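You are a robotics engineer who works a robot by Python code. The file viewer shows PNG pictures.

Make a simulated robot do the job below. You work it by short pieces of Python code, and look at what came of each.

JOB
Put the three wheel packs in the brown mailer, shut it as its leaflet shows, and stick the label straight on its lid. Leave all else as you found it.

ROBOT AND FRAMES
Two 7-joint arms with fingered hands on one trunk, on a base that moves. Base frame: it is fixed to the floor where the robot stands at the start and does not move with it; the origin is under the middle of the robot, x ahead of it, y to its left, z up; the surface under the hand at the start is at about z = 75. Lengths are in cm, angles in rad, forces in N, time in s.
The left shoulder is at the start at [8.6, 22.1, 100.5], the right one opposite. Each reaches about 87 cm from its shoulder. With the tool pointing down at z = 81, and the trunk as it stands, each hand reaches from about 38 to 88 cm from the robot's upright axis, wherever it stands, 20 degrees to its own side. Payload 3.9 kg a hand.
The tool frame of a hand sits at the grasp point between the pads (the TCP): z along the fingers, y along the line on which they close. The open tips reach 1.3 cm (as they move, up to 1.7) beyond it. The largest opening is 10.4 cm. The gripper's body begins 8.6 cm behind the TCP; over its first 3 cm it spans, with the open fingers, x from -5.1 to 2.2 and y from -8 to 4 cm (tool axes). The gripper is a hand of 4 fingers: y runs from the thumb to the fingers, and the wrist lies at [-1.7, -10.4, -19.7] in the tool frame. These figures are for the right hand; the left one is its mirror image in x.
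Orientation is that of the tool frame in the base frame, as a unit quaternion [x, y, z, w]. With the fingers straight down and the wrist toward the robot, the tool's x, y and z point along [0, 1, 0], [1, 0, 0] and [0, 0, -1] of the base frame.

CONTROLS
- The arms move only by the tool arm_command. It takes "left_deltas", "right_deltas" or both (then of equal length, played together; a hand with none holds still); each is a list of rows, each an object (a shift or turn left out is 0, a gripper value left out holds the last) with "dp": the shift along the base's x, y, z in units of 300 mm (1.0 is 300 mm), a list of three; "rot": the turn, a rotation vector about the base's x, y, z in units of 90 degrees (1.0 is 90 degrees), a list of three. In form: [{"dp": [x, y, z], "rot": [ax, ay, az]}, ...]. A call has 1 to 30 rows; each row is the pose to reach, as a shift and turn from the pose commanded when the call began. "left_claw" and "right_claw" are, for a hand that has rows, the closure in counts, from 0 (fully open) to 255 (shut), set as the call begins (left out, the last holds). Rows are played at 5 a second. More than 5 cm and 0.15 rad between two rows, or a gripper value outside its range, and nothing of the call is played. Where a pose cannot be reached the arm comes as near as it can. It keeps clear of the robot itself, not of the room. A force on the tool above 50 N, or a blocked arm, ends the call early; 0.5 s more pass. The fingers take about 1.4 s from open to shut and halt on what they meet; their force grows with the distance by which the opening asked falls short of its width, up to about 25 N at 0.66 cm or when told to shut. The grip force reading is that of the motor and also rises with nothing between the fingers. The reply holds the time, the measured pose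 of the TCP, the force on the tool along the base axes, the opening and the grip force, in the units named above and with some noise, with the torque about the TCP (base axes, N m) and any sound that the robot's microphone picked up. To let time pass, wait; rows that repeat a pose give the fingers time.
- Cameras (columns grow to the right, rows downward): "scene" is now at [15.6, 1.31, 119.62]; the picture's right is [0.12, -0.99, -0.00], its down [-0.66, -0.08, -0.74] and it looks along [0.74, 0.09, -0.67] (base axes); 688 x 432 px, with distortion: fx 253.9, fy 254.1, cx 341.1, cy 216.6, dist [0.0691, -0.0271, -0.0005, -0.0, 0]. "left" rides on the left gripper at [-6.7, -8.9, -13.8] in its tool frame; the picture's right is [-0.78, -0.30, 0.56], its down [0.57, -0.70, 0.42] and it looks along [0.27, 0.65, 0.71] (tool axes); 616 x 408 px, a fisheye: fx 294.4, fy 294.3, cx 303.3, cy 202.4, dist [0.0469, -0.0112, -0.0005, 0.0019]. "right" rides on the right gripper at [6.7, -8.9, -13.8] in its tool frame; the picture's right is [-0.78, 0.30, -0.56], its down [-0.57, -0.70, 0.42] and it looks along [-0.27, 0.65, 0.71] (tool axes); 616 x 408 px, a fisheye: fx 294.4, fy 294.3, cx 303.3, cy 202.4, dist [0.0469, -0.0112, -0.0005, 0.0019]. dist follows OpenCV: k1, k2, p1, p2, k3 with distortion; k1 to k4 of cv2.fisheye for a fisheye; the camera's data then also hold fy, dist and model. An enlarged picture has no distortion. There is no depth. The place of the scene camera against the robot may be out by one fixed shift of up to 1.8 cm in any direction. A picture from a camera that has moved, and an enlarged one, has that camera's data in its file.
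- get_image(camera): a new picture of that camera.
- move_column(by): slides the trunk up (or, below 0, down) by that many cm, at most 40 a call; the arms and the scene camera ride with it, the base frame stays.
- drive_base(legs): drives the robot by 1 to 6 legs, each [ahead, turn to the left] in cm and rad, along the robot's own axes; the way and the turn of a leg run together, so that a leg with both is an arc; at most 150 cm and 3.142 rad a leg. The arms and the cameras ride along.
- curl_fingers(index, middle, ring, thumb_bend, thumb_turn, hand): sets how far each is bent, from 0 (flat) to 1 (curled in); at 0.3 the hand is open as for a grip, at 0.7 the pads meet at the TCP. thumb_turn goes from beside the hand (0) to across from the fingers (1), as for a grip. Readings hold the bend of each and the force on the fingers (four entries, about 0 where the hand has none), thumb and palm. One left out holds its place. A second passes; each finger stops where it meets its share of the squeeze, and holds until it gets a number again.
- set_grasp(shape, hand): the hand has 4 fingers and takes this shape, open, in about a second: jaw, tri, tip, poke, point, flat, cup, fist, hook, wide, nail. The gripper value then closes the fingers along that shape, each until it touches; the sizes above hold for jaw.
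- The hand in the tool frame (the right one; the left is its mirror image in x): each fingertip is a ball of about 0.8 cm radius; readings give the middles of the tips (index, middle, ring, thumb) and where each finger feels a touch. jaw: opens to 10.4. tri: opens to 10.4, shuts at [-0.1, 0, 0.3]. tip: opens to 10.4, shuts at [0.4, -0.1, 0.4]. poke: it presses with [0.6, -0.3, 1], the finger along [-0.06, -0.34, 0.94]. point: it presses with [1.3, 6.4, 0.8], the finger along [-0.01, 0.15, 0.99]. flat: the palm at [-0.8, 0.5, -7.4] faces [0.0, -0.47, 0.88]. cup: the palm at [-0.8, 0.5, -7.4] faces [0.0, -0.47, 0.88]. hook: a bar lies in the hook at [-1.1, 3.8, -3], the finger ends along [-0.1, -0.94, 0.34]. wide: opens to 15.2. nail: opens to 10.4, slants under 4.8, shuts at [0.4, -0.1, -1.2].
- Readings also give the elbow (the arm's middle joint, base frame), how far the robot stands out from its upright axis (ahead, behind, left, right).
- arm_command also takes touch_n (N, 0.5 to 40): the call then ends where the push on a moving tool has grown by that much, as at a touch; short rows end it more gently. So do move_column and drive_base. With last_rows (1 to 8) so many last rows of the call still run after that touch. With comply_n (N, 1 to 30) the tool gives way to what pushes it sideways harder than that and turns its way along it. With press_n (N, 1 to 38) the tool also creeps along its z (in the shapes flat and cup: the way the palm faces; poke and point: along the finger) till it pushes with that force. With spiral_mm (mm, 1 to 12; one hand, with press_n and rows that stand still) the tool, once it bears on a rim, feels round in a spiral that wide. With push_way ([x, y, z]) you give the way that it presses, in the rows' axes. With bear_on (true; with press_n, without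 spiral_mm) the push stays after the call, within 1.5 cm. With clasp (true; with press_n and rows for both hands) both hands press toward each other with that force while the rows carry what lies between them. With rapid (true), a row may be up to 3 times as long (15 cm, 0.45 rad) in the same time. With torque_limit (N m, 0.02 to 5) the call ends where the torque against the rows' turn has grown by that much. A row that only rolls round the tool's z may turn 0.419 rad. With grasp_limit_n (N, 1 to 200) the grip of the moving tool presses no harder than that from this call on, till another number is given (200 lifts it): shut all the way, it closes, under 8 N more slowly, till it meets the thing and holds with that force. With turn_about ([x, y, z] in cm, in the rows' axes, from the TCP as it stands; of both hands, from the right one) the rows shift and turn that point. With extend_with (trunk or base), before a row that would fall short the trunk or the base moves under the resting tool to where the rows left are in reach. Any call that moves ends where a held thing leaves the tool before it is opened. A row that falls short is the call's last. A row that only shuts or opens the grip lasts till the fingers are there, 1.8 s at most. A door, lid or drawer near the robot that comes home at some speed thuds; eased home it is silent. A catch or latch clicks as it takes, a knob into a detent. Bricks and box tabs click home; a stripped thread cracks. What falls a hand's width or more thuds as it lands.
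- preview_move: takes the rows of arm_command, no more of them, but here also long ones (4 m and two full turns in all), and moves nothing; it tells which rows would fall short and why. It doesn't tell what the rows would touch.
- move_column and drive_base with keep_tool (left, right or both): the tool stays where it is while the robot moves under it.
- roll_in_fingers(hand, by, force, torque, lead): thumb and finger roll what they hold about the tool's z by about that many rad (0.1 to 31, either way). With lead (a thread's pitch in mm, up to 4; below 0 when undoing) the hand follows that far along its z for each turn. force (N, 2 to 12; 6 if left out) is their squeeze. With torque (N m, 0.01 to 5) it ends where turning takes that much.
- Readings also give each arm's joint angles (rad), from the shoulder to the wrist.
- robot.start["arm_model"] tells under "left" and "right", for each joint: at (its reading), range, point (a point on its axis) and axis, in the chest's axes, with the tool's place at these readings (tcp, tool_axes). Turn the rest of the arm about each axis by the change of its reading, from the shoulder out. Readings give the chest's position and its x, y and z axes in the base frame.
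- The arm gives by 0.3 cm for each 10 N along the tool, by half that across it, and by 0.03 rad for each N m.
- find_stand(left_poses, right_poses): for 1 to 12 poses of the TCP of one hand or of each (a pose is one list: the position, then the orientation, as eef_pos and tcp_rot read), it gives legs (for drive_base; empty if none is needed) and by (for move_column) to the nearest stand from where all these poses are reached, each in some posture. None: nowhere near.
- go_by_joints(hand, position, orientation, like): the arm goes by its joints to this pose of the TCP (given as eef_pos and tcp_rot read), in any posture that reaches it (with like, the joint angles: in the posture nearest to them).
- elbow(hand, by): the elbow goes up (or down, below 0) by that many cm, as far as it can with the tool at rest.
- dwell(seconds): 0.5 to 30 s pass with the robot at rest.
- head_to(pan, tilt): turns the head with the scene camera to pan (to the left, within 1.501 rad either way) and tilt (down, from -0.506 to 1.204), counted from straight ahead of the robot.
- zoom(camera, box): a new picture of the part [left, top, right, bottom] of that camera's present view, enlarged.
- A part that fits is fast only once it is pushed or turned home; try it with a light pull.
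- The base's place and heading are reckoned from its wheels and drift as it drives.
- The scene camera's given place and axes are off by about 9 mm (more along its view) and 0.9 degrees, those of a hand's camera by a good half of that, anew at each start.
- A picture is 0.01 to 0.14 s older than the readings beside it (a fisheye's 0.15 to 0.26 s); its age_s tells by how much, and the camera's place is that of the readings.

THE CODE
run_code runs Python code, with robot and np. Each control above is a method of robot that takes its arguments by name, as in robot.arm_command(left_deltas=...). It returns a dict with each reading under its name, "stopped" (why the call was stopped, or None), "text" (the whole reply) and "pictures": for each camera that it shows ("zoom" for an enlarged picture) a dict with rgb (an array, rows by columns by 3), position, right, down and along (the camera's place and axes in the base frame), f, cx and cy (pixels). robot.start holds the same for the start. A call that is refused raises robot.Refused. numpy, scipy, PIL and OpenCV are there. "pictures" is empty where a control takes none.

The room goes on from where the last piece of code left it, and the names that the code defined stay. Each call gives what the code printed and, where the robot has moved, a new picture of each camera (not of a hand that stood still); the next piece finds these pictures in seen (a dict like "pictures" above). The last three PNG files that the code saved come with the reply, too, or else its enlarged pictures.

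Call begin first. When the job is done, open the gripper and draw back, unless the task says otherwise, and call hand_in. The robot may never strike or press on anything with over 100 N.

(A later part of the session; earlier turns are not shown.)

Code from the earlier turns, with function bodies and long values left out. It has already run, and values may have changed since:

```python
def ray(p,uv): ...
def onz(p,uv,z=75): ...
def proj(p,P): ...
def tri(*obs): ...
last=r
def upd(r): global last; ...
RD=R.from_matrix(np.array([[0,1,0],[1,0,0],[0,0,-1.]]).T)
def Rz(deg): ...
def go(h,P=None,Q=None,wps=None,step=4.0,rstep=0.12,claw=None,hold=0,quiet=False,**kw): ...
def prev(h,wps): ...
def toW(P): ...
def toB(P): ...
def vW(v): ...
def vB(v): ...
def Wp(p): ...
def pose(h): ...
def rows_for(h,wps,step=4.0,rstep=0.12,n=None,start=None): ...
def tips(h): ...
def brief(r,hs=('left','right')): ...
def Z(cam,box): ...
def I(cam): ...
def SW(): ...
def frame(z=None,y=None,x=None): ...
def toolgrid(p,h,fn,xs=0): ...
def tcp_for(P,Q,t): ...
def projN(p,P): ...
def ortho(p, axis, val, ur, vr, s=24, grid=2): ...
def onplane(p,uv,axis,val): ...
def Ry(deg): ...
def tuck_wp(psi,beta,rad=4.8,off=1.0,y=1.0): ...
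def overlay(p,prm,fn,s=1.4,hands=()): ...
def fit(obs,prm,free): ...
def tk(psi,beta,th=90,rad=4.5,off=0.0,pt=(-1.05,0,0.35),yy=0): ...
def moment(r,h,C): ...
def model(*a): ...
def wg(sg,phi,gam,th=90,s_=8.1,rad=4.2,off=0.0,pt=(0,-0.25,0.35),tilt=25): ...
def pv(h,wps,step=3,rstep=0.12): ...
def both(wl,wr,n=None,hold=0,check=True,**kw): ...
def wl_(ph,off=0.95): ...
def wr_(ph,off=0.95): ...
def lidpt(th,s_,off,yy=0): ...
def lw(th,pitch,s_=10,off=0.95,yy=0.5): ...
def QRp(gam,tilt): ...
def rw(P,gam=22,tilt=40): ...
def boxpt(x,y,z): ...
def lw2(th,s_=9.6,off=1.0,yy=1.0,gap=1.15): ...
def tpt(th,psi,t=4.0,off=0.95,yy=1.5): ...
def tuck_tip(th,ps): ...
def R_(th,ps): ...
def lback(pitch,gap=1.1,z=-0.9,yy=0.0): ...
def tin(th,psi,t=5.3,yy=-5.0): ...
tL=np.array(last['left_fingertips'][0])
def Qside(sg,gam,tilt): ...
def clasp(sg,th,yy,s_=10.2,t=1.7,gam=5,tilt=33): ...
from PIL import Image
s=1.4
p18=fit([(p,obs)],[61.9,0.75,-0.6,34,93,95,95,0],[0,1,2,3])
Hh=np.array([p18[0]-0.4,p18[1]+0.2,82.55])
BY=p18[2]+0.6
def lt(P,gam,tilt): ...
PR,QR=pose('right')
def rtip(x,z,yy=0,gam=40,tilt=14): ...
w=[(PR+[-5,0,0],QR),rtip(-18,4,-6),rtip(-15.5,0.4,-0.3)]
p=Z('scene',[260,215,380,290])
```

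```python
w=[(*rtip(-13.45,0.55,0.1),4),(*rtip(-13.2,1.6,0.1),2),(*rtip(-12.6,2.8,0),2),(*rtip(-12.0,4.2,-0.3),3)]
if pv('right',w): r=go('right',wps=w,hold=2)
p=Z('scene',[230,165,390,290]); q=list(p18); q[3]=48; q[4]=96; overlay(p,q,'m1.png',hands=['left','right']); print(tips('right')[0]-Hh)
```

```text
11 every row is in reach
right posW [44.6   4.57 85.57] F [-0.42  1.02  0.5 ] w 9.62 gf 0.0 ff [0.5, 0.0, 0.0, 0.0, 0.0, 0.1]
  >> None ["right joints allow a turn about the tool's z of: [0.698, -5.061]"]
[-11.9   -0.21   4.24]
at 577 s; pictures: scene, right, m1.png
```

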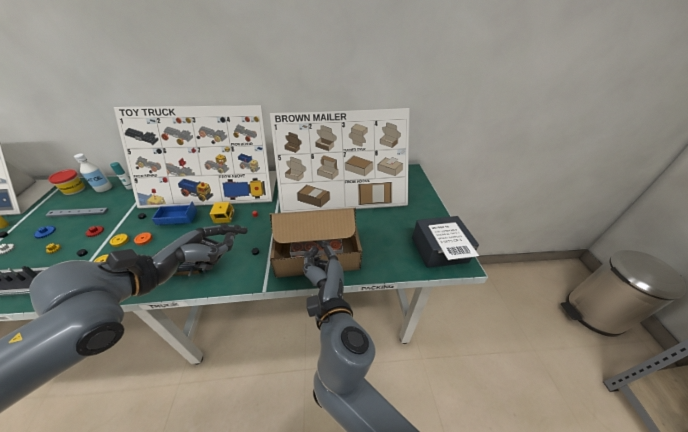

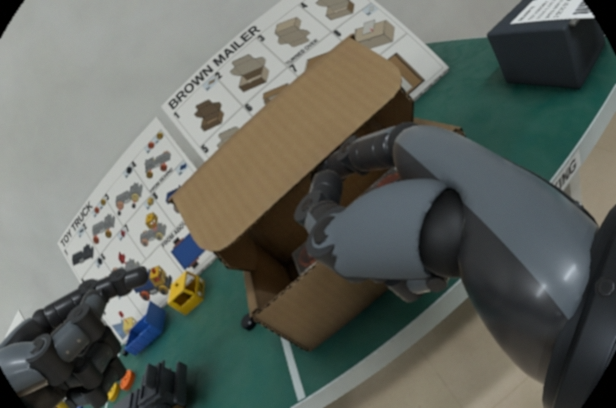

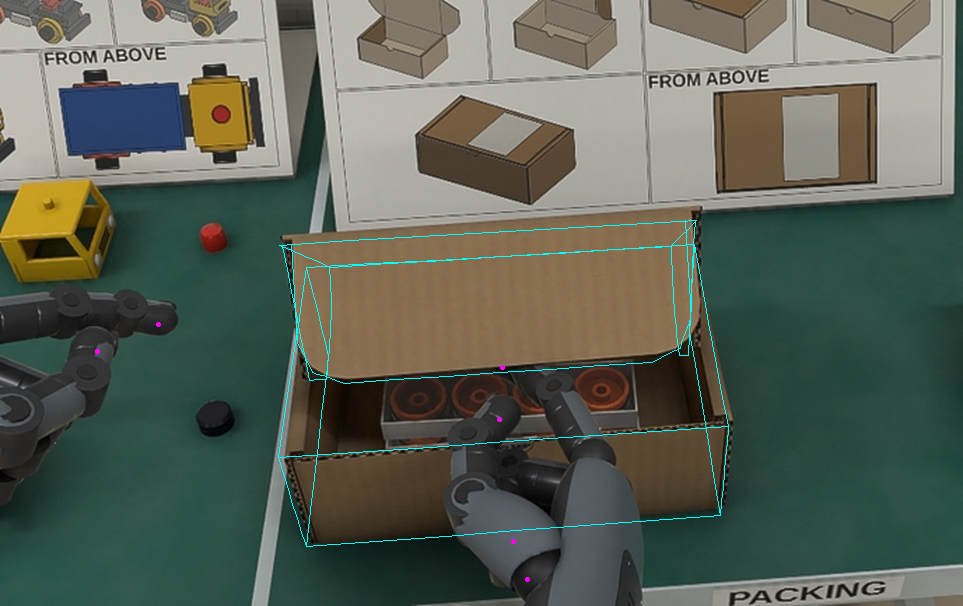

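```python
obs={'FLt':(283/s,456/s),'FRt':(732/s,423/s),'FLb':(311/s,544/s),'FRb':(725/s,513/s),'CL':(283/s,236/s),'CR':(701/s,208/s)}
p19=fit([(p,obs)],p18,[0,1,2,3]); Hh=np.array([p19[0]-0.4,p19[1]+0.2,82.55]); BY=p19[2]+0.6
w=[lt(boxpt(-15,13,4.0),15,24),lt(boxpt(-13.6,8.5,2.2),20,20),lt(boxpt(-12.7,5.8,1.8),20,20)]
if pv('left',w+[lt(boxpt(-12.7,5.8,0.0),20,20)]):
    r=go('left',wps=w,step=2.5,hold=1)
    r=go('left',wps=[(*lt(boxpt(-12.7,5.8,-0.1),20,20),10)],touch_n=3)
p=Z('scene',[230,165,390,290]); overlay(p,p19,'m1.png',hands=['left','right']); print(tips('left')[0]-Hh)
```

```text
fit [62.06, 0.63, -0.36, 49.74, 93, 95, 95, 0] rms 0.05
7 every row is in reach
left posW [42.77  4.66 83.1 ] F [-0.08  0.6   0.  ] w 0.01 gf 0.0 ff [0.0, 0.0, 0.1, 0.0, 0.1, 0.1]
  >> None ["left joints allow a turn about the tool's z of: [6.283, -1.222]"]
left posW [42.93  4.94 81.45] F [0.99 0.2  2.1 ] w 0.01 gf 0.1 ff [2.0, 0.1, 0.0, 0.1, 0.1, 0.0]
  >> stopped in row 10 (left hand): the force on the tool changed by as much as was asked; the commanded pose now lies on the row's line, as far along as the tool got ["left joints allow a turn about the tool's z of: [5.76, -1.222]", "stopped in row 10 (left hand): the force on the tool changed by as much as was asked; the commanded pose now lies on the row's line, as far along as the tool got"]
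[-12.56   5.87   0.1 ]
at 582 s; pictures: scene, left, m1.png
```

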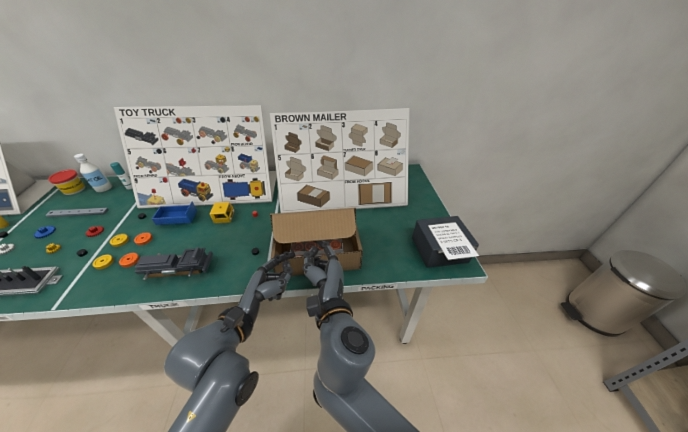

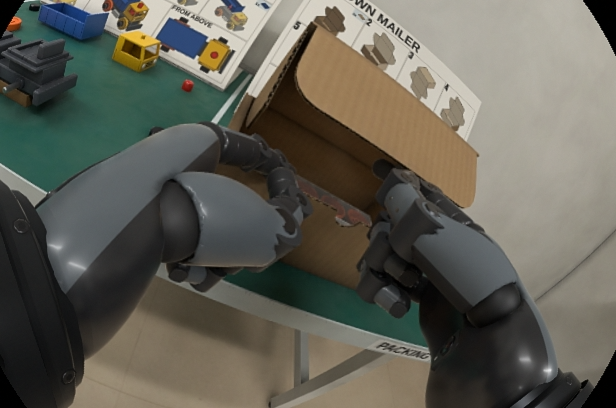

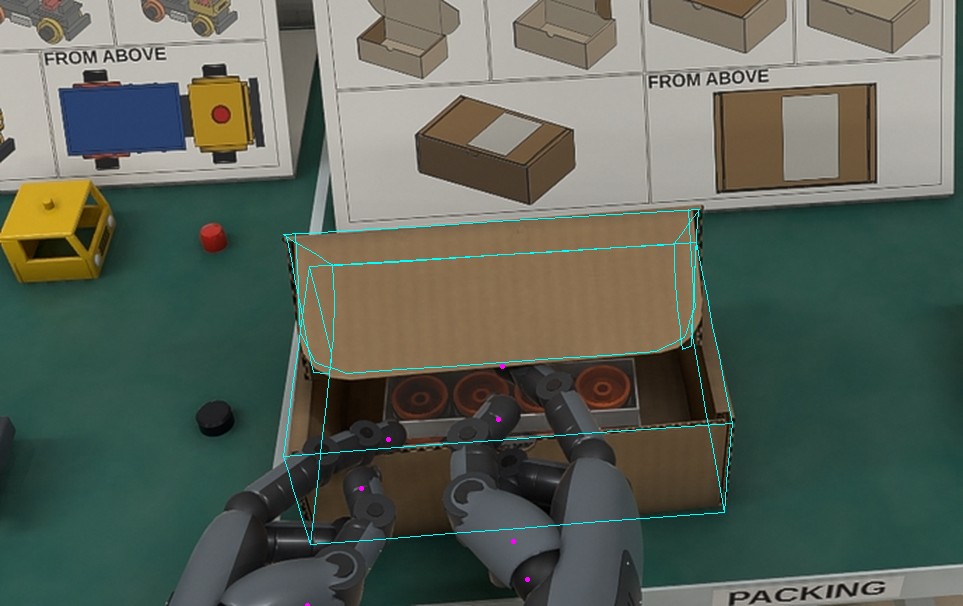

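```python
PL,QL=pose('left')
r=go('left',wps=[(PL+[0,0,-0.25],QL,2)],hold=2)
def under(th,ps,dx=1.15,dz=-0.9,yy=0.0):
    e=tuck_tip(th,ps); return rtip(e[0]+dx,e[1]+dz,yy)
w=[(*under(56,96),2),(*under(63,96),2),(*under(70,95),2),(*under(77,94),2),(*under(84,92,dz=-1.0),2),(*rw(tpt(90,88,5.4,-1.0,0.3),40,14),2)]
if pv('right',w): r=go('right',wps=w,hold=2)
brief(r,('left',))
p=Z('scene',[225,140,395,290]); q=list(p19); q[3]=90; q[4]=88; overlay(p,q,'m1.png',hands=['left','right']); print(tips('right')[0]-Hh)
```

```text
left posW [42.78  4.86 81.38] F [0.51 0.05 4.  ] w 0.01 gf 0.0 ff [2.9, 0.1, 0.1, 0.0, 0.0, 0.1]
  >> None ["left joints allow a turn about the tool's z of: [5.76, -1.222]"]
12 every row is in reach
right posW [51.22  4.97 93.6 ] F [ 0.4  -0.29 -1.7 ] w 9.61 gf 0.0 ff [0.6, 0.1, 0.0, 0.0, 0.0, 0.1]
  >> None ["right joints allow a turn about the tool's z of: [0.698, -1.047]"]
left posW [42.79  4.86 81.4 ] F [1.27 0.28 3.  ] w 0.01 gf 0.1 ff [3.1, 0.0, 0.1, 0.1, 0.0, 0.1]
  >> None ["right joints allow a turn about the tool's z of: [0.698, -1.047]"]
[-5.39  0.41 12.27]
at 586 s; pictures: scene, right, m1.png
```

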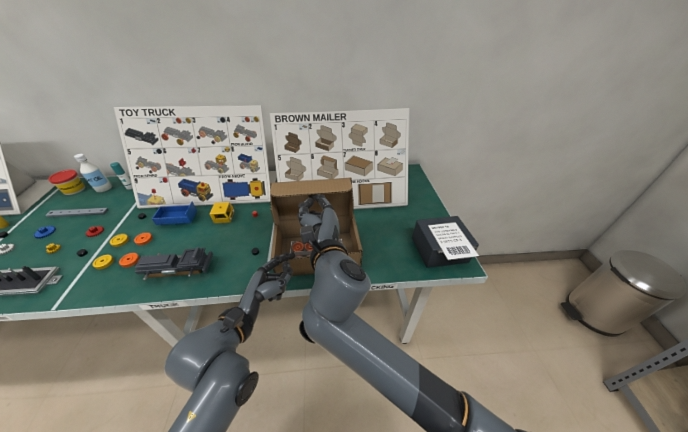

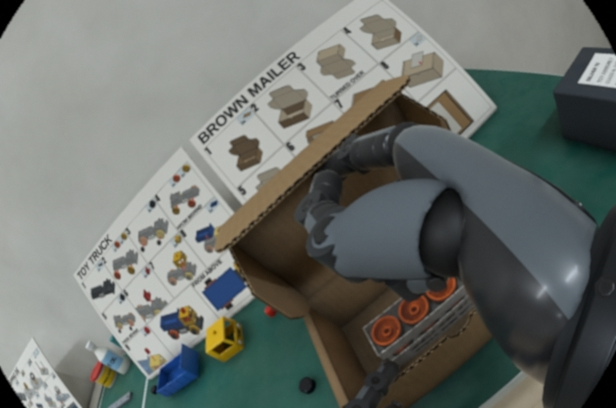

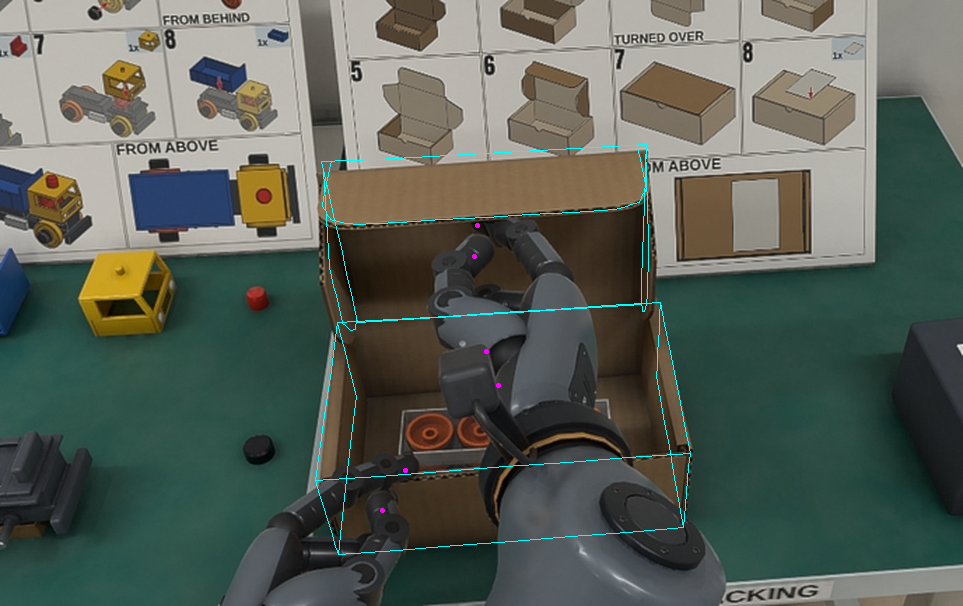

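```python
seq=[(95,80,5.2),(100,71,5.0),(104,62,4.8)]
w=[(*rw(tpt(a,b,t,-1.0,0.3),40,14),3) for a,b,t in seq]
if pv('right',w): r=go('right',wps=w,hold=2)
brief(r,('left',))
p=Z('scene',[225,140,395,290]); q=list(p19); q[3]=104; q[4]=62; q[5]=q[6]=85; overlay(p,q,'m1.png',hands=['left','right']); print(tips('right')[0]-Hh)
```

```text
9 every row is in reach
right posW [55.64  4.76 96.53] F [-0.52 -0.37 -2.3 ] w 0.0 gf 0.1 ff [1.4, 0.0, 0.0, 0.0, 0.0, 0.1]
  >> None ["right joints allow a turn about the tool's z of: [0.698, -1.047]"]
left posW [42.92  4.94 81.32] F [ 0.32 -1.05  1.7 ] w 0.01 gf 0.0 ff [2.1, 0.0, 0.1, 0.1, 0.0, 0.0]
  >> None ["right joints allow a turn about the tool's z of: [0.698, -1.047]"]
[-0.99  0.16 15.17]
at 588 s; pictures: scene, right, m1.png
```

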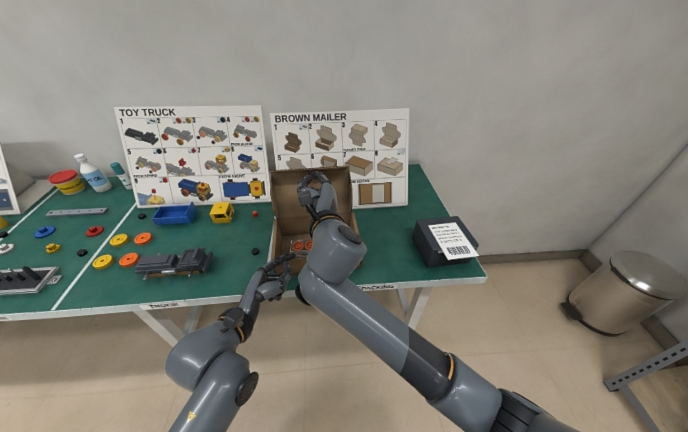

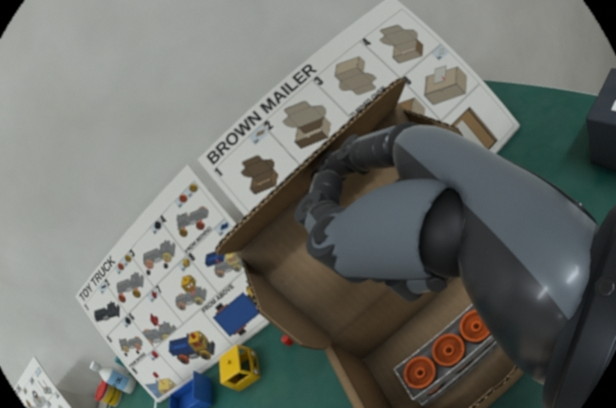

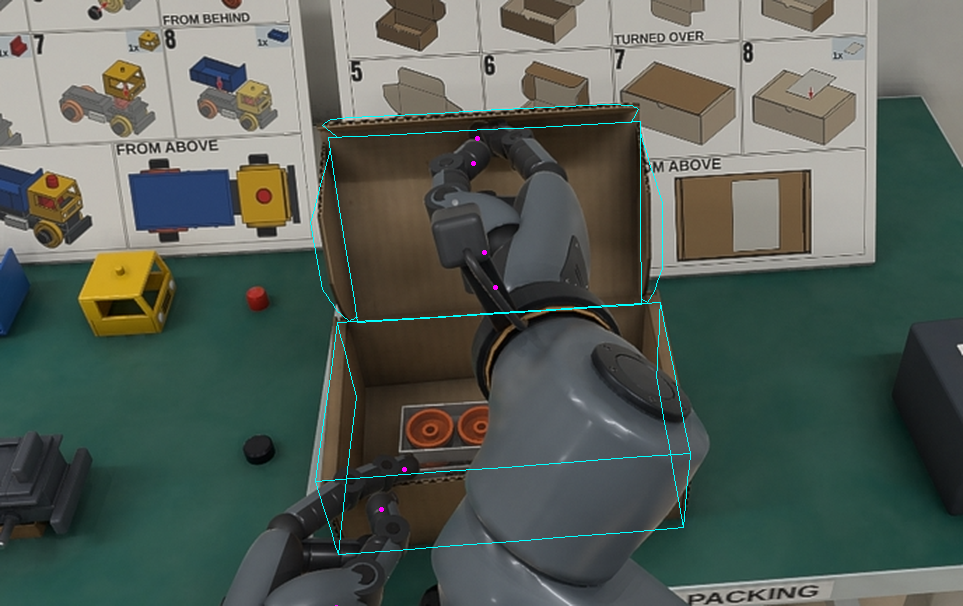

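```python
seq=[(99,72,5.0,-1.0),(93,80,5.2,-1.0),(86,85,5.3,-1.0),(80,86,5.3,-1.6),(78,86,6.0,-2.6)]
w=[(*rw(tpt(a,b,t,o,0.3),40,14),2) for a,b,t,o in seq]
if pv('right',w): r=go('right',wps=w,hold=2)
brief(r,('left',))
p=Z('scene',[225,140,395,290]); q=list(p19); q[3]=82; q[4]=84; q[5]=q[6]=88; overlay(p,q,'m1.png',hands=['left','right']); print(tips('right')[0]-Hh)
```

```text
10 every row is in reach
right posW [48.49  5.   90.69] F [ 0.07  0.12 -0.6 ] w 0.0 gf 0.1 ff [0.1, 0.1, 0.0, 0.1, 0.0, 0.0]
  >> None ["right joints allow a turn about the tool's z of: [0.873, -4.887]"]
left posW [42.93  4.97 81.34] F [0.99 0.51 3.5 ] w 0.01 gf 0.1 ff [2.8, 0.0, 0.0, 0.0, 0.0, 0.0]
  >> None ["right joints allow a turn about the tool's z of: [0.873, -4.887]"]
[-8.12  0.44  9.38]
at 591 s; pictures: scene, right, m1.png
```

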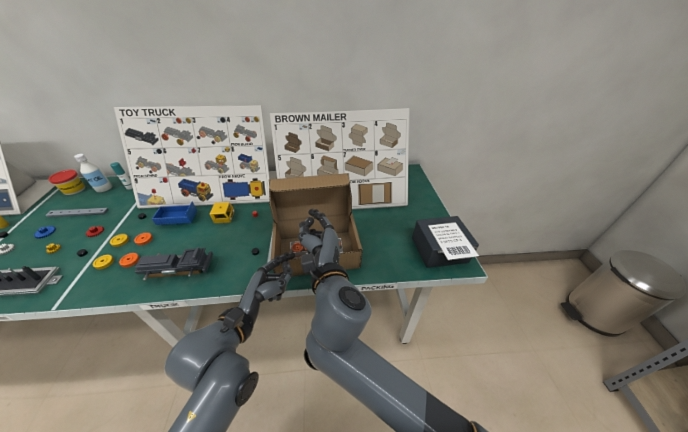

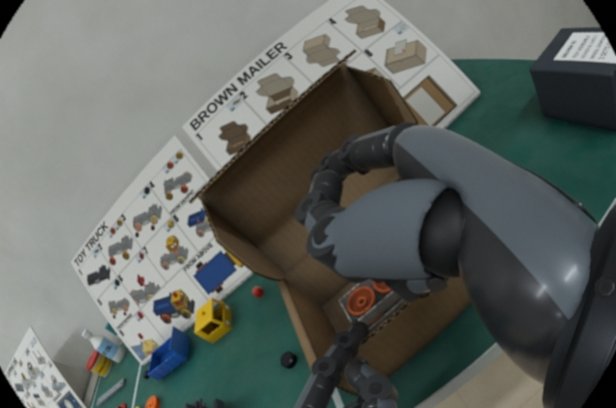

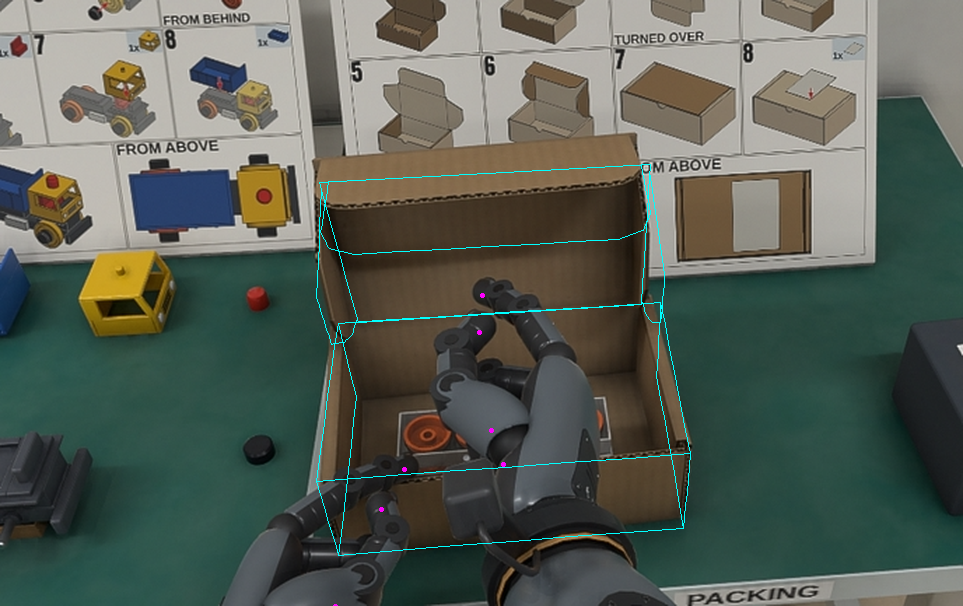

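```python
PL,QL=pose('left'); PR,QR=pose('right')
r=both([(PL+[0,0,2.5],QL,2),(PL+[-2,10,6],QL,4)],[(PR+[-3,-1,0],QR,2),(PR+[-7,-12,0],QR,4)],hold=1)
p=Z('scene',[225,140,395,290]); q=list(p19); q[2]=1.5; q[3]=92; q[4]=83; q[5]=q[6]=92; overlay(p,q,'m1.png',hands=['left','right'])
Image.fromarray(p['rgb']).resize((963,605),Image.LANCZOS).save('raw.png')
```

```text
left posW [40.87 14.77 87.39] F [ 0.43 -0.71  0.  ] w 9.6 gf 0.1 ff [0.0, 0.1, 0.0, 0.1, 0.1, 0.1]
right posW [41.43 -7.18 90.78] F [-0.11  0.7  -0.4 ] w 0.0 gf 0.1 ff [0.0, 0.0, 0.0, 0.0, 0.0, 0.0]
  >> None ["left joints allow a turn about the tool's z of: [6.283, -2.094]", "right joints allow a turn about the tool's z of: [1.92, -0.349]"]
at 592 s; pictures: scene, right, left, m1.png, raw.png
```

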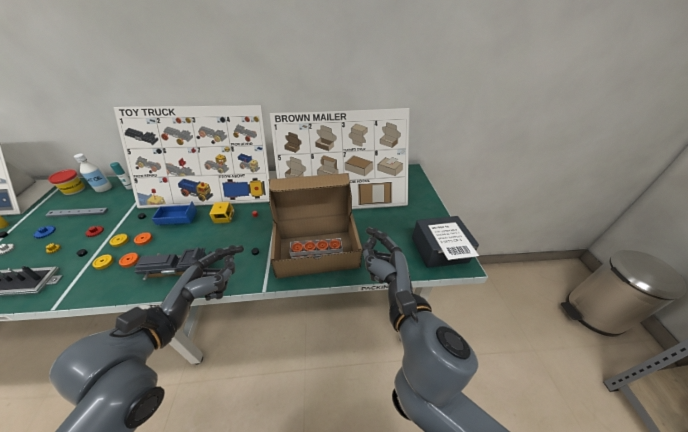

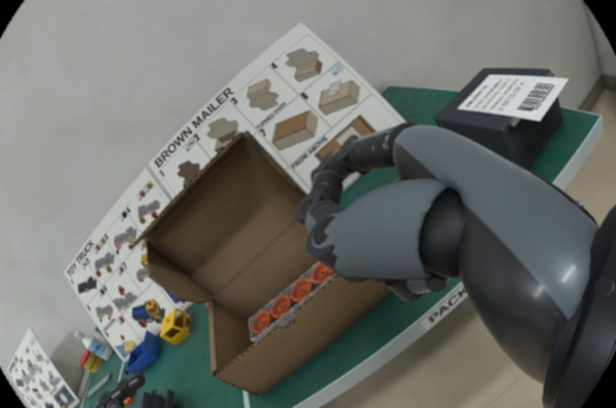

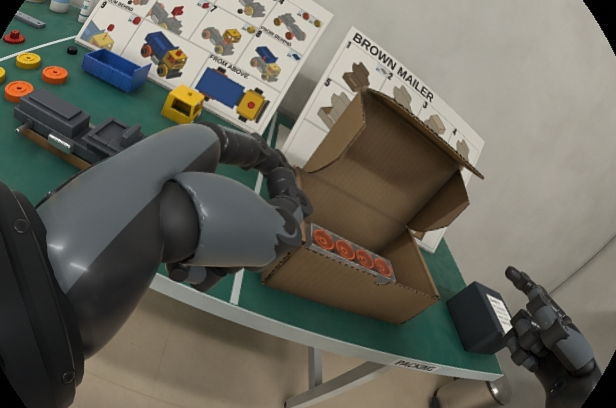

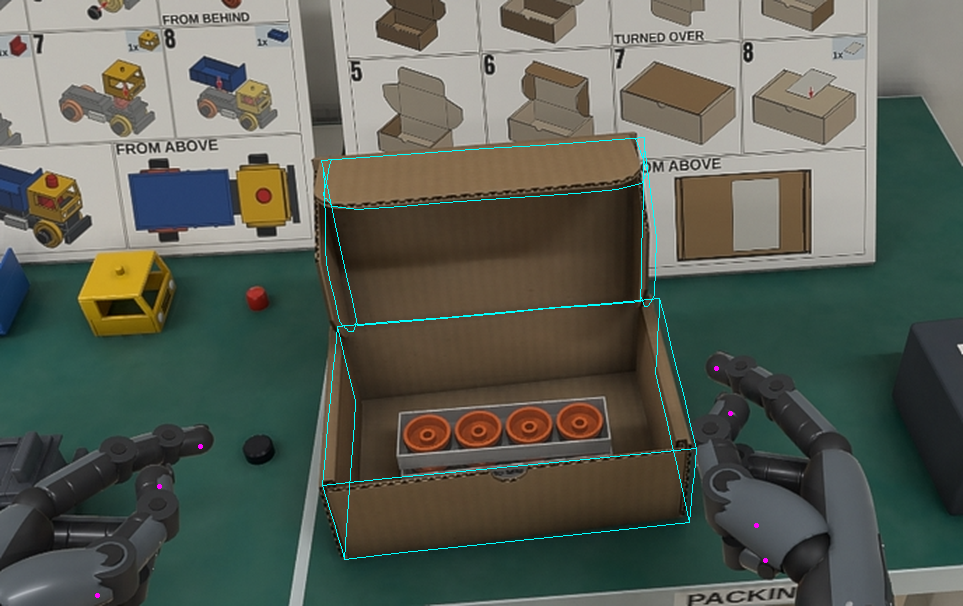

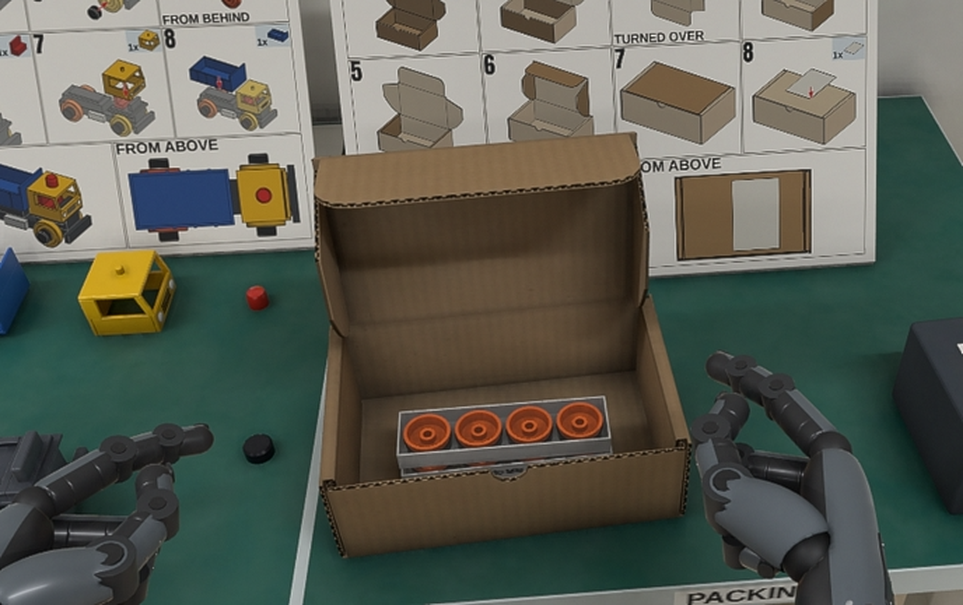

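```python
obs={'FLt':(320/s,487/s),'FRt':(692/s,447/s),'FLb':(343/s,558/s),'FRb':(686/s,517/s),'CL':(314/s,160/s),'CR':(637/s,133/s)}
p20=fit([(p,obs)],q,[0,1,2,3]); Hh=np.array([p20[0]-0.4,p20[1]+0.2,82.55]); BY=p20[2]+0.6
r=upd(robot.set_grasp(shape='jaw',hand='left'))
QH=Rz(BY)*Ry(-15)*Rz(-90)*RD; PH=boxpt(-10.5,10.65,-1.65)
ax=QH.apply([0,0,1])
w=[(PH-ax*9+[-2,2,0],QH),(PH-ax*5,QH)]
if pv('left',w+[(PH,QH)]): r=go('left',wps=w,step=3,claw=160,hold=1,grasp_limit_n=20)
p=Z('scene',[225,140,395,290]); overlay(p,p20,'m1.png',hands=['left','right'])
```

```text
fit [62.21, 1.04, 2.47, 92.73, 83, 92, 92, 0] rms 0.11
23 every row is in reach
left posW [49.57 11.34 85.59] F [-0.33 -0.62 -0.2 ] w 3.82 gf 0.1 ff [0.0, 0.0, 0.0, 0.0, 0.0, 0.0]
  >> None ["left joints allow a turn about the tool's z of: [6.283, -2.967]"]
at 598 s; pictures: scene, left, m1.png
```

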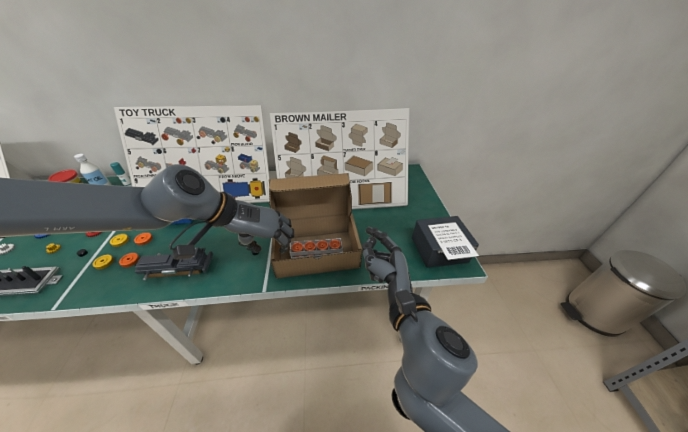

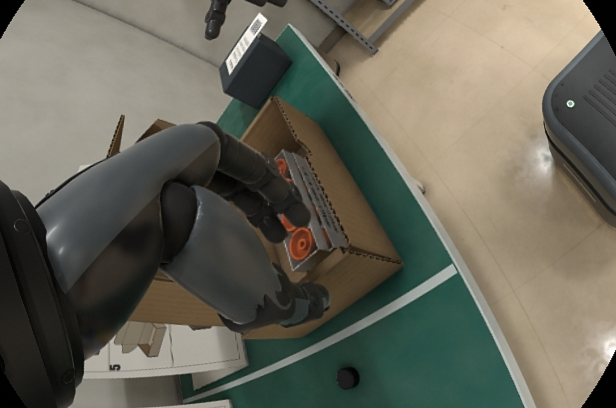

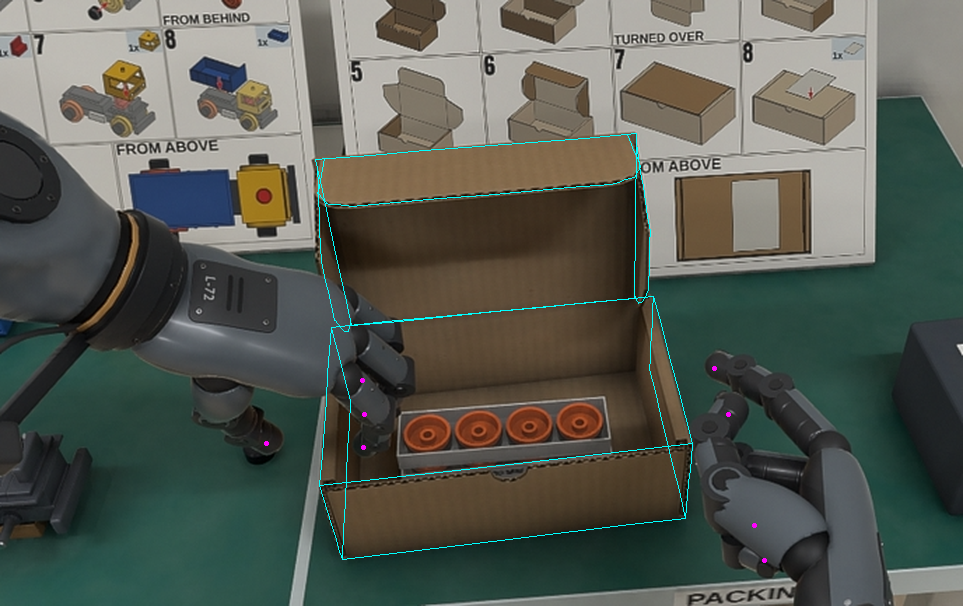

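```python
r=go('left',wps=[(PH,QH,6)],touch_n=5,hold=1)
if not r['stopped']:
    r=go('left',wps=[(PH,QH,1)],claw=255,hold=10,grasp_limit_n=18)
p=Z('scene',[225,140,395,290]); overlay(p,p20,'m1.png',hands=['left','right']); print(np.round(tips('left')-Hh,1))
```

```text
left posW [50.72 11.42 80.88] F [0.16 0.15 0.5 ] w 3.82 gf 0.0 ff [0.0, 0.0, 0.0, 0.0, 0.0, 0.0]
  >> None ["left joints allow a turn about the tool's z of: [5.061, -3.142]"]
left posW [50.6  11.2  81.07] F [-0.4   0.29 -0.3 ] w 0.43 gf 18.3 ff [9.7, 3.5, 3.2, 0.0, 16.8, 0.0]
  >> None ["left joints allow a turn about the tool's z of: [5.061, -3.142]"]
[[-11.7   9.2  -2.1]
 [-10.    9.2  -1.5]
 [ -8.3   9.3  -0.7]
 [-11.1  11.2  -1.7]]
at 603 s; pictures: scene, left, m1.png
```

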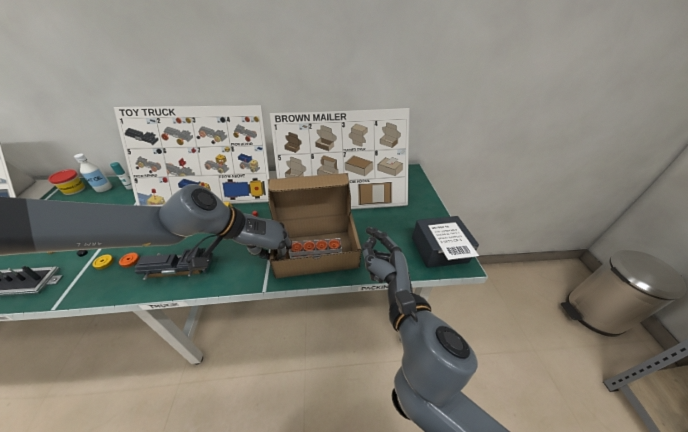

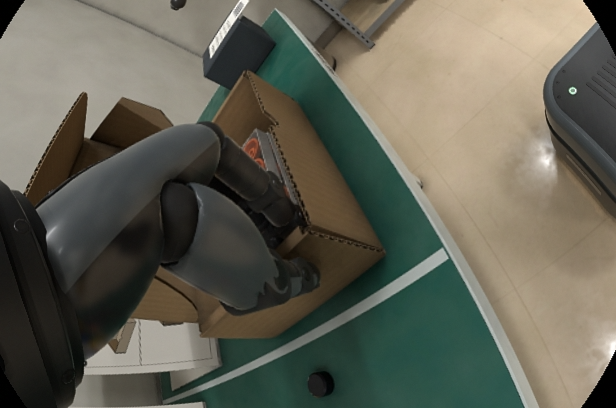

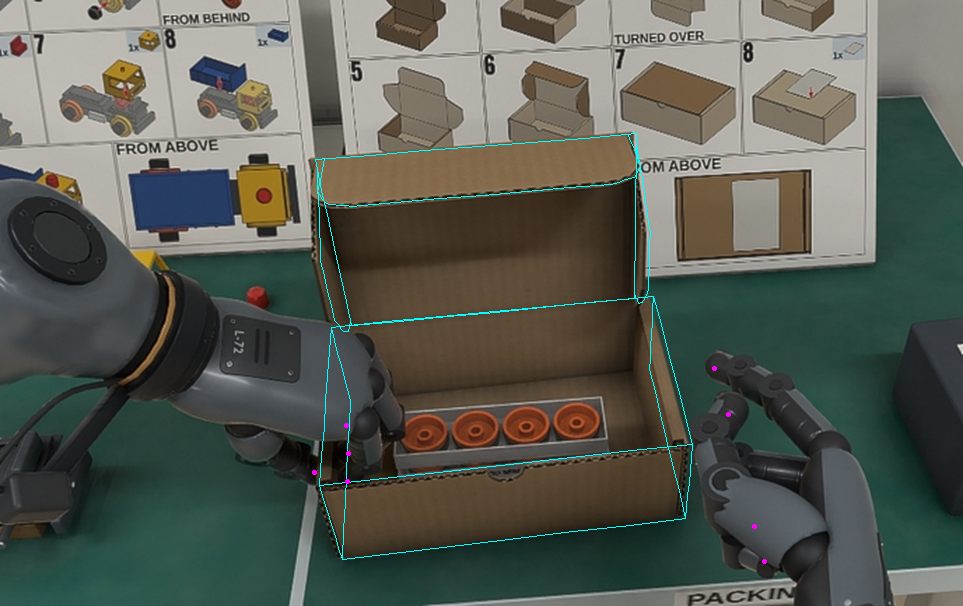

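```python
w=[rw(boxpt(-10,-4,10.5),40,14),rw(tpt(93,83,5.4,-2.0,0.3),40,14)]
seq=[(94,80,5.4),(96,72,5.3),(98,63,5.15),(99,54,5.0)]
w2=[(*rw(tpt(a,b,t,-1.0,0.3),40,14),3) for a,b,t in seq]
if pv('right',w+w2):
    r=go('right',wps=w,step=3,quiet=True)
    r=go('right',wps=w2,hold=2)
brief(r,('left',))
p=Z('scene',[225,130,395,280]); q=list(p20); q[3]=99; q[4]=54; overlay(p,q,'m1.png',hands=['left','right']); print(tips('right')[0]-Hh)
```

```text
19 every row is in reach
right posW [54.52  5.08 97.11] F [-0.82 -0.04 -1.4 ] w 9.61 gf 0.1 ff [0.8, 0.0, 0.0, 0.1, 0.1, 0.0]
  >> None ["right joints allow a turn about the tool's z of: [1.047, -0.698]"]
left posW [50.65 11.17 81.07] F [ 0.06 -0.19  0.9 ] w 0.36 gf 18.0 ff [12.2, 2.3, 2.2, 0.1, 16.8, 0.0]
  >> None ["right joints allow a turn about the tool's z of: [1.047, -0.698]"]
[-2.06  0.36 15.79]
at 608 s; pictures: scene, right, m1.png
```

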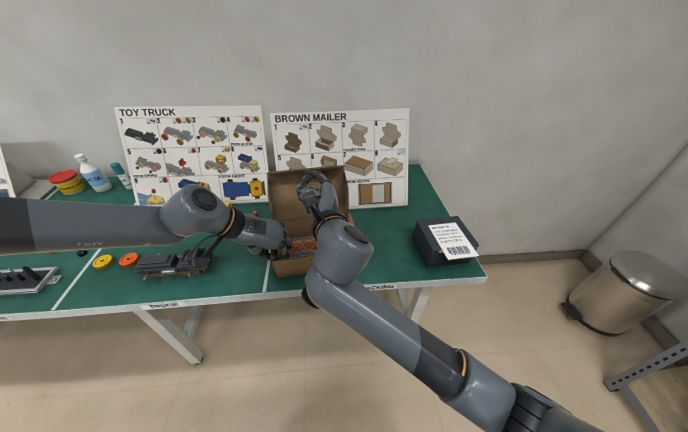

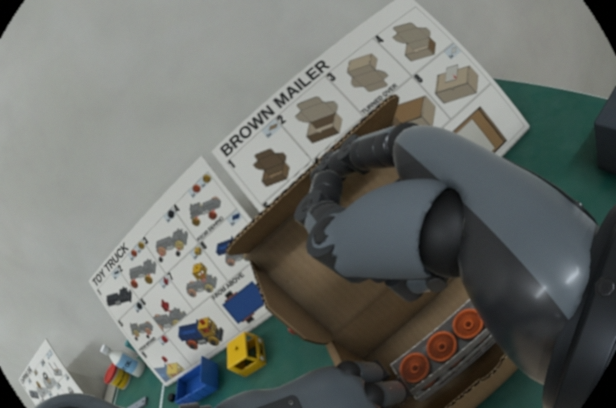

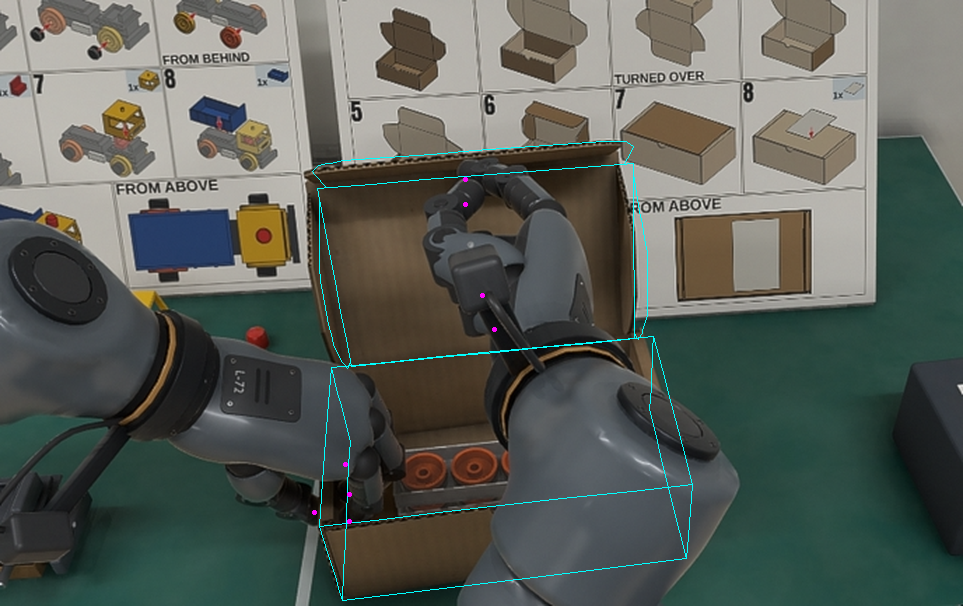

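```python
seq=[(100,47,5.0),(101,40,5.0),(102,34,5.0)]
w2=[(*rw(tpt(a,b,t,-1.0,0.6),40,14),3) for a,b,t in seq]
if pv('right',w2): r=go('right',wps=w2,hold=2)
p=Z('scene',[225,130,395,280]); q=list(p20); q[3]=102; q[4]=36; overlay(p,q,'m1.png',hands=['left','right']); print(tips('right')[0]-Hh)
pr1=I('right'); pl1=I('left'); overlay(pl1,q,'m2.png')
```

```text
9 every row is in reach
right posW [56.49  5.46 98.52] F [ 0.6  -0.24 -0.3 ] w 0.0 gf 0.1 ff [0.0, 0.0, 0.1, 0.0, 0.0, 0.1]
  >> None ["right joints allow a turn about the tool's z of: [1.222, -0.698]"]
[-0.09  0.75 17.21]
at 610 s; pictures: scene, right, m1.png, m2.png
```

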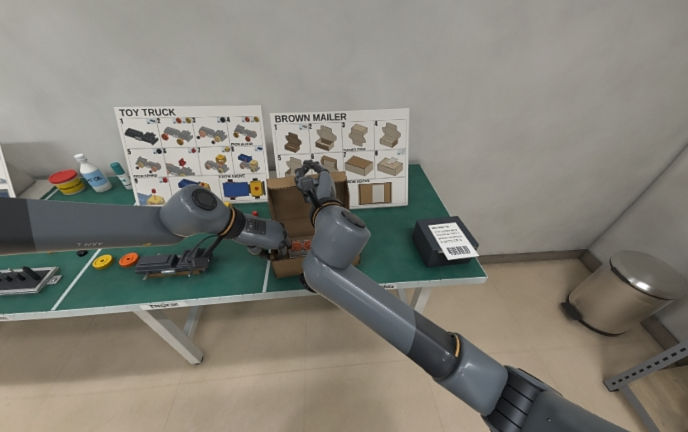

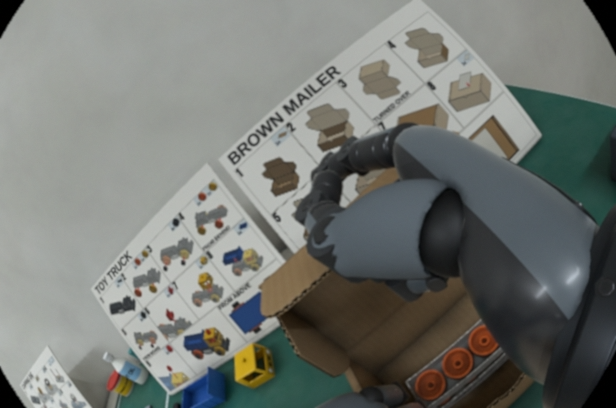

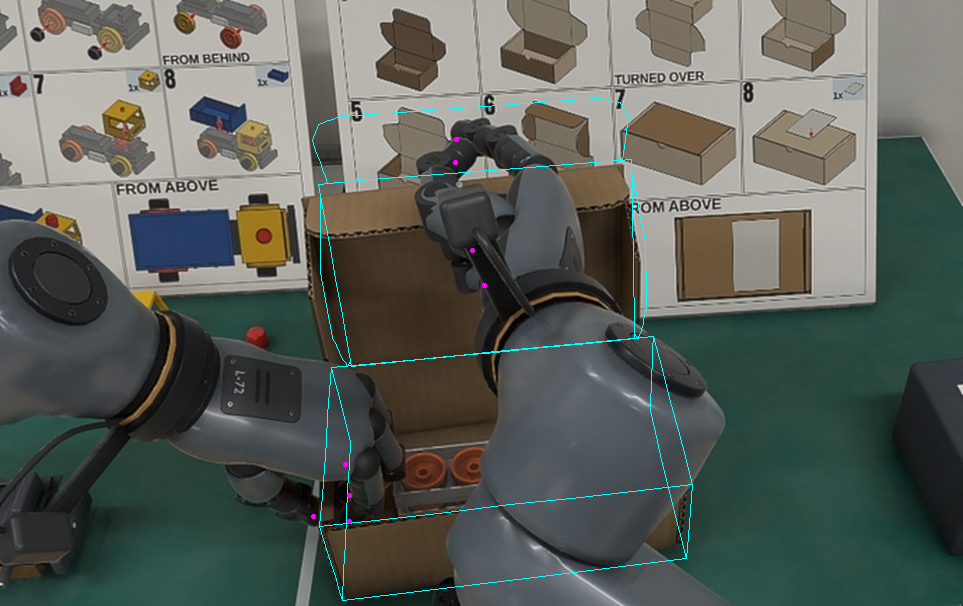

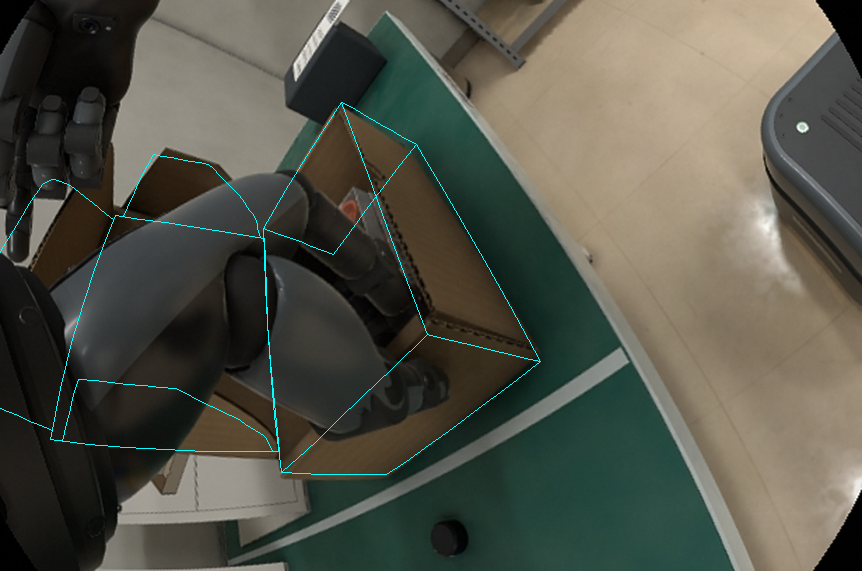

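```python
PR,QR=pose('right')
w=[(PR+[-5,-1,1.5],QR),(PR+[-12,-12,-2],QR)]
if pv('right',w): r=go('right',wps=w,step=3,hold=1)
p=Z('scene',[225,130,395,280]); q=list(p20); q[3]=95; q[4]=76; overlay(p,q,'m1.png',hands=['left','right'])
pr1=I('right'); overlay(pr1,q,'m2.png')
```

```text
7 every row is in reach
right posW [44.44 -6.59 96.53] F [ 0.43 -0.71  0.4 ] w 0.0 gf 0.1 ff [0.0, 0.0, 0.0, 0.1, 0.0, 0.0]
  >> None ["right joints allow a turn about the tool's z of: [1.571, -5.934]"]
at 612 s; pictures: scene, right, m1.png, m2.png
```

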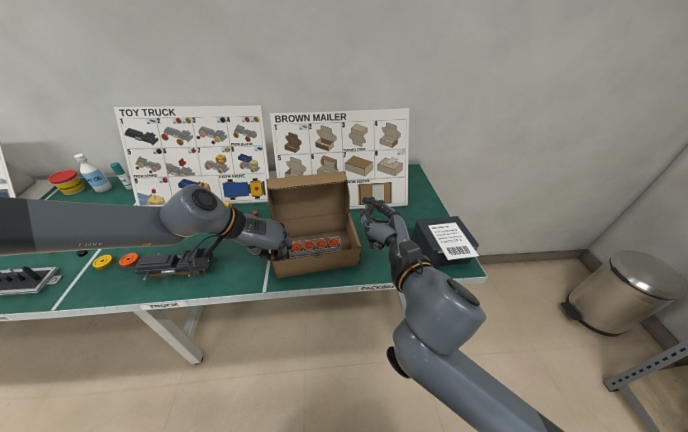

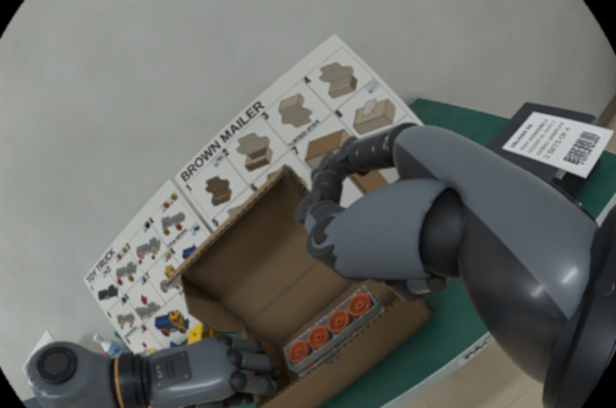

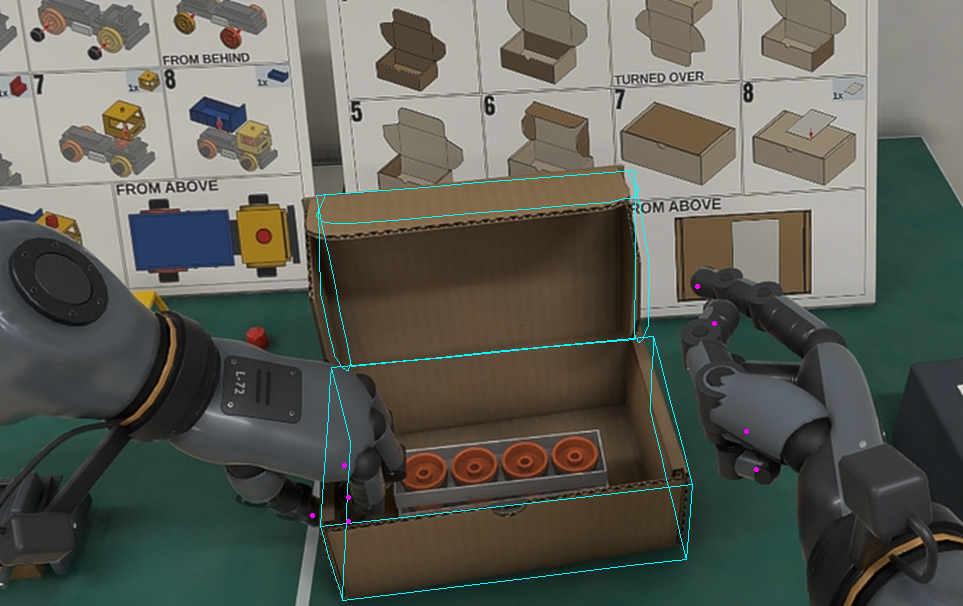

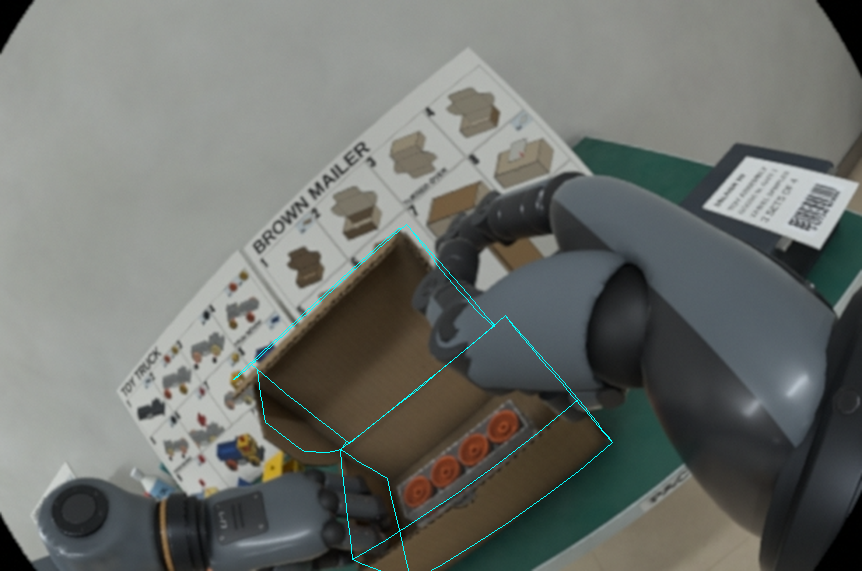

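```python
obs={'FRt':(686/s,479/s),'FLb':(342/s,600/s),'FRb':(682/s,552/s),'CL':(303/s,200/s),'CR':(626/s,166/s),'EL':(338/s,238/s),'ER':(600/s,208/s)}
q[7]=-2
p21=fit([(p,obs)],q,[0,1,2,3,4,7]); overlay(p,p21,'m1.png')
Hh=np.array([p21[0]-0.4,p21[1]+0.2,82.55+0.3]); BY=p21[2]+0.6
TH=p21[3]; PS=p21[4]
r=upd(robot.set_grasp(shape='jaw',hand='right'))
ptR=(-1.05,-0.3,0.35)
w=[tk(PS,68,TH,11.0,0,ptR,-4),tk(PS,68,TH,8.5,0,ptR,0)]
w2=[tk(PS,68,TH,4.3,0,ptR,0),tk(55,48,TH,4.3,0,ptR,0),tk(30,25,TH,4.3,0,ptR,0)]
pv('right',w); pv('right',w+w2[:1]); print(w)
```

```text
fit [62.48, 1.48, 3.07, 93.72, 79.34, 92, 92, -1.13] rms 0.1
15 every row is in reach
17 every row is in reach
[(array([52.28, -1.9 , 99.16]), Rotation.from_matrix(array([[-0.06,  0.37,  0.93],
                            [ 1.  ,  0.02,  0.06],
                            [-0.  ,  0.93, -0.37]]))), (array([54.44,  2.24, 98.54]), Rotation.from_matrix(array([[-0.06,  0.37,  0.93],
                            [ 1.  ,  0.02,  0.06],
                            [-0.  ,  0.93, -0.37]])))]
at 613 s; pictures: scene, right, m1.png
```

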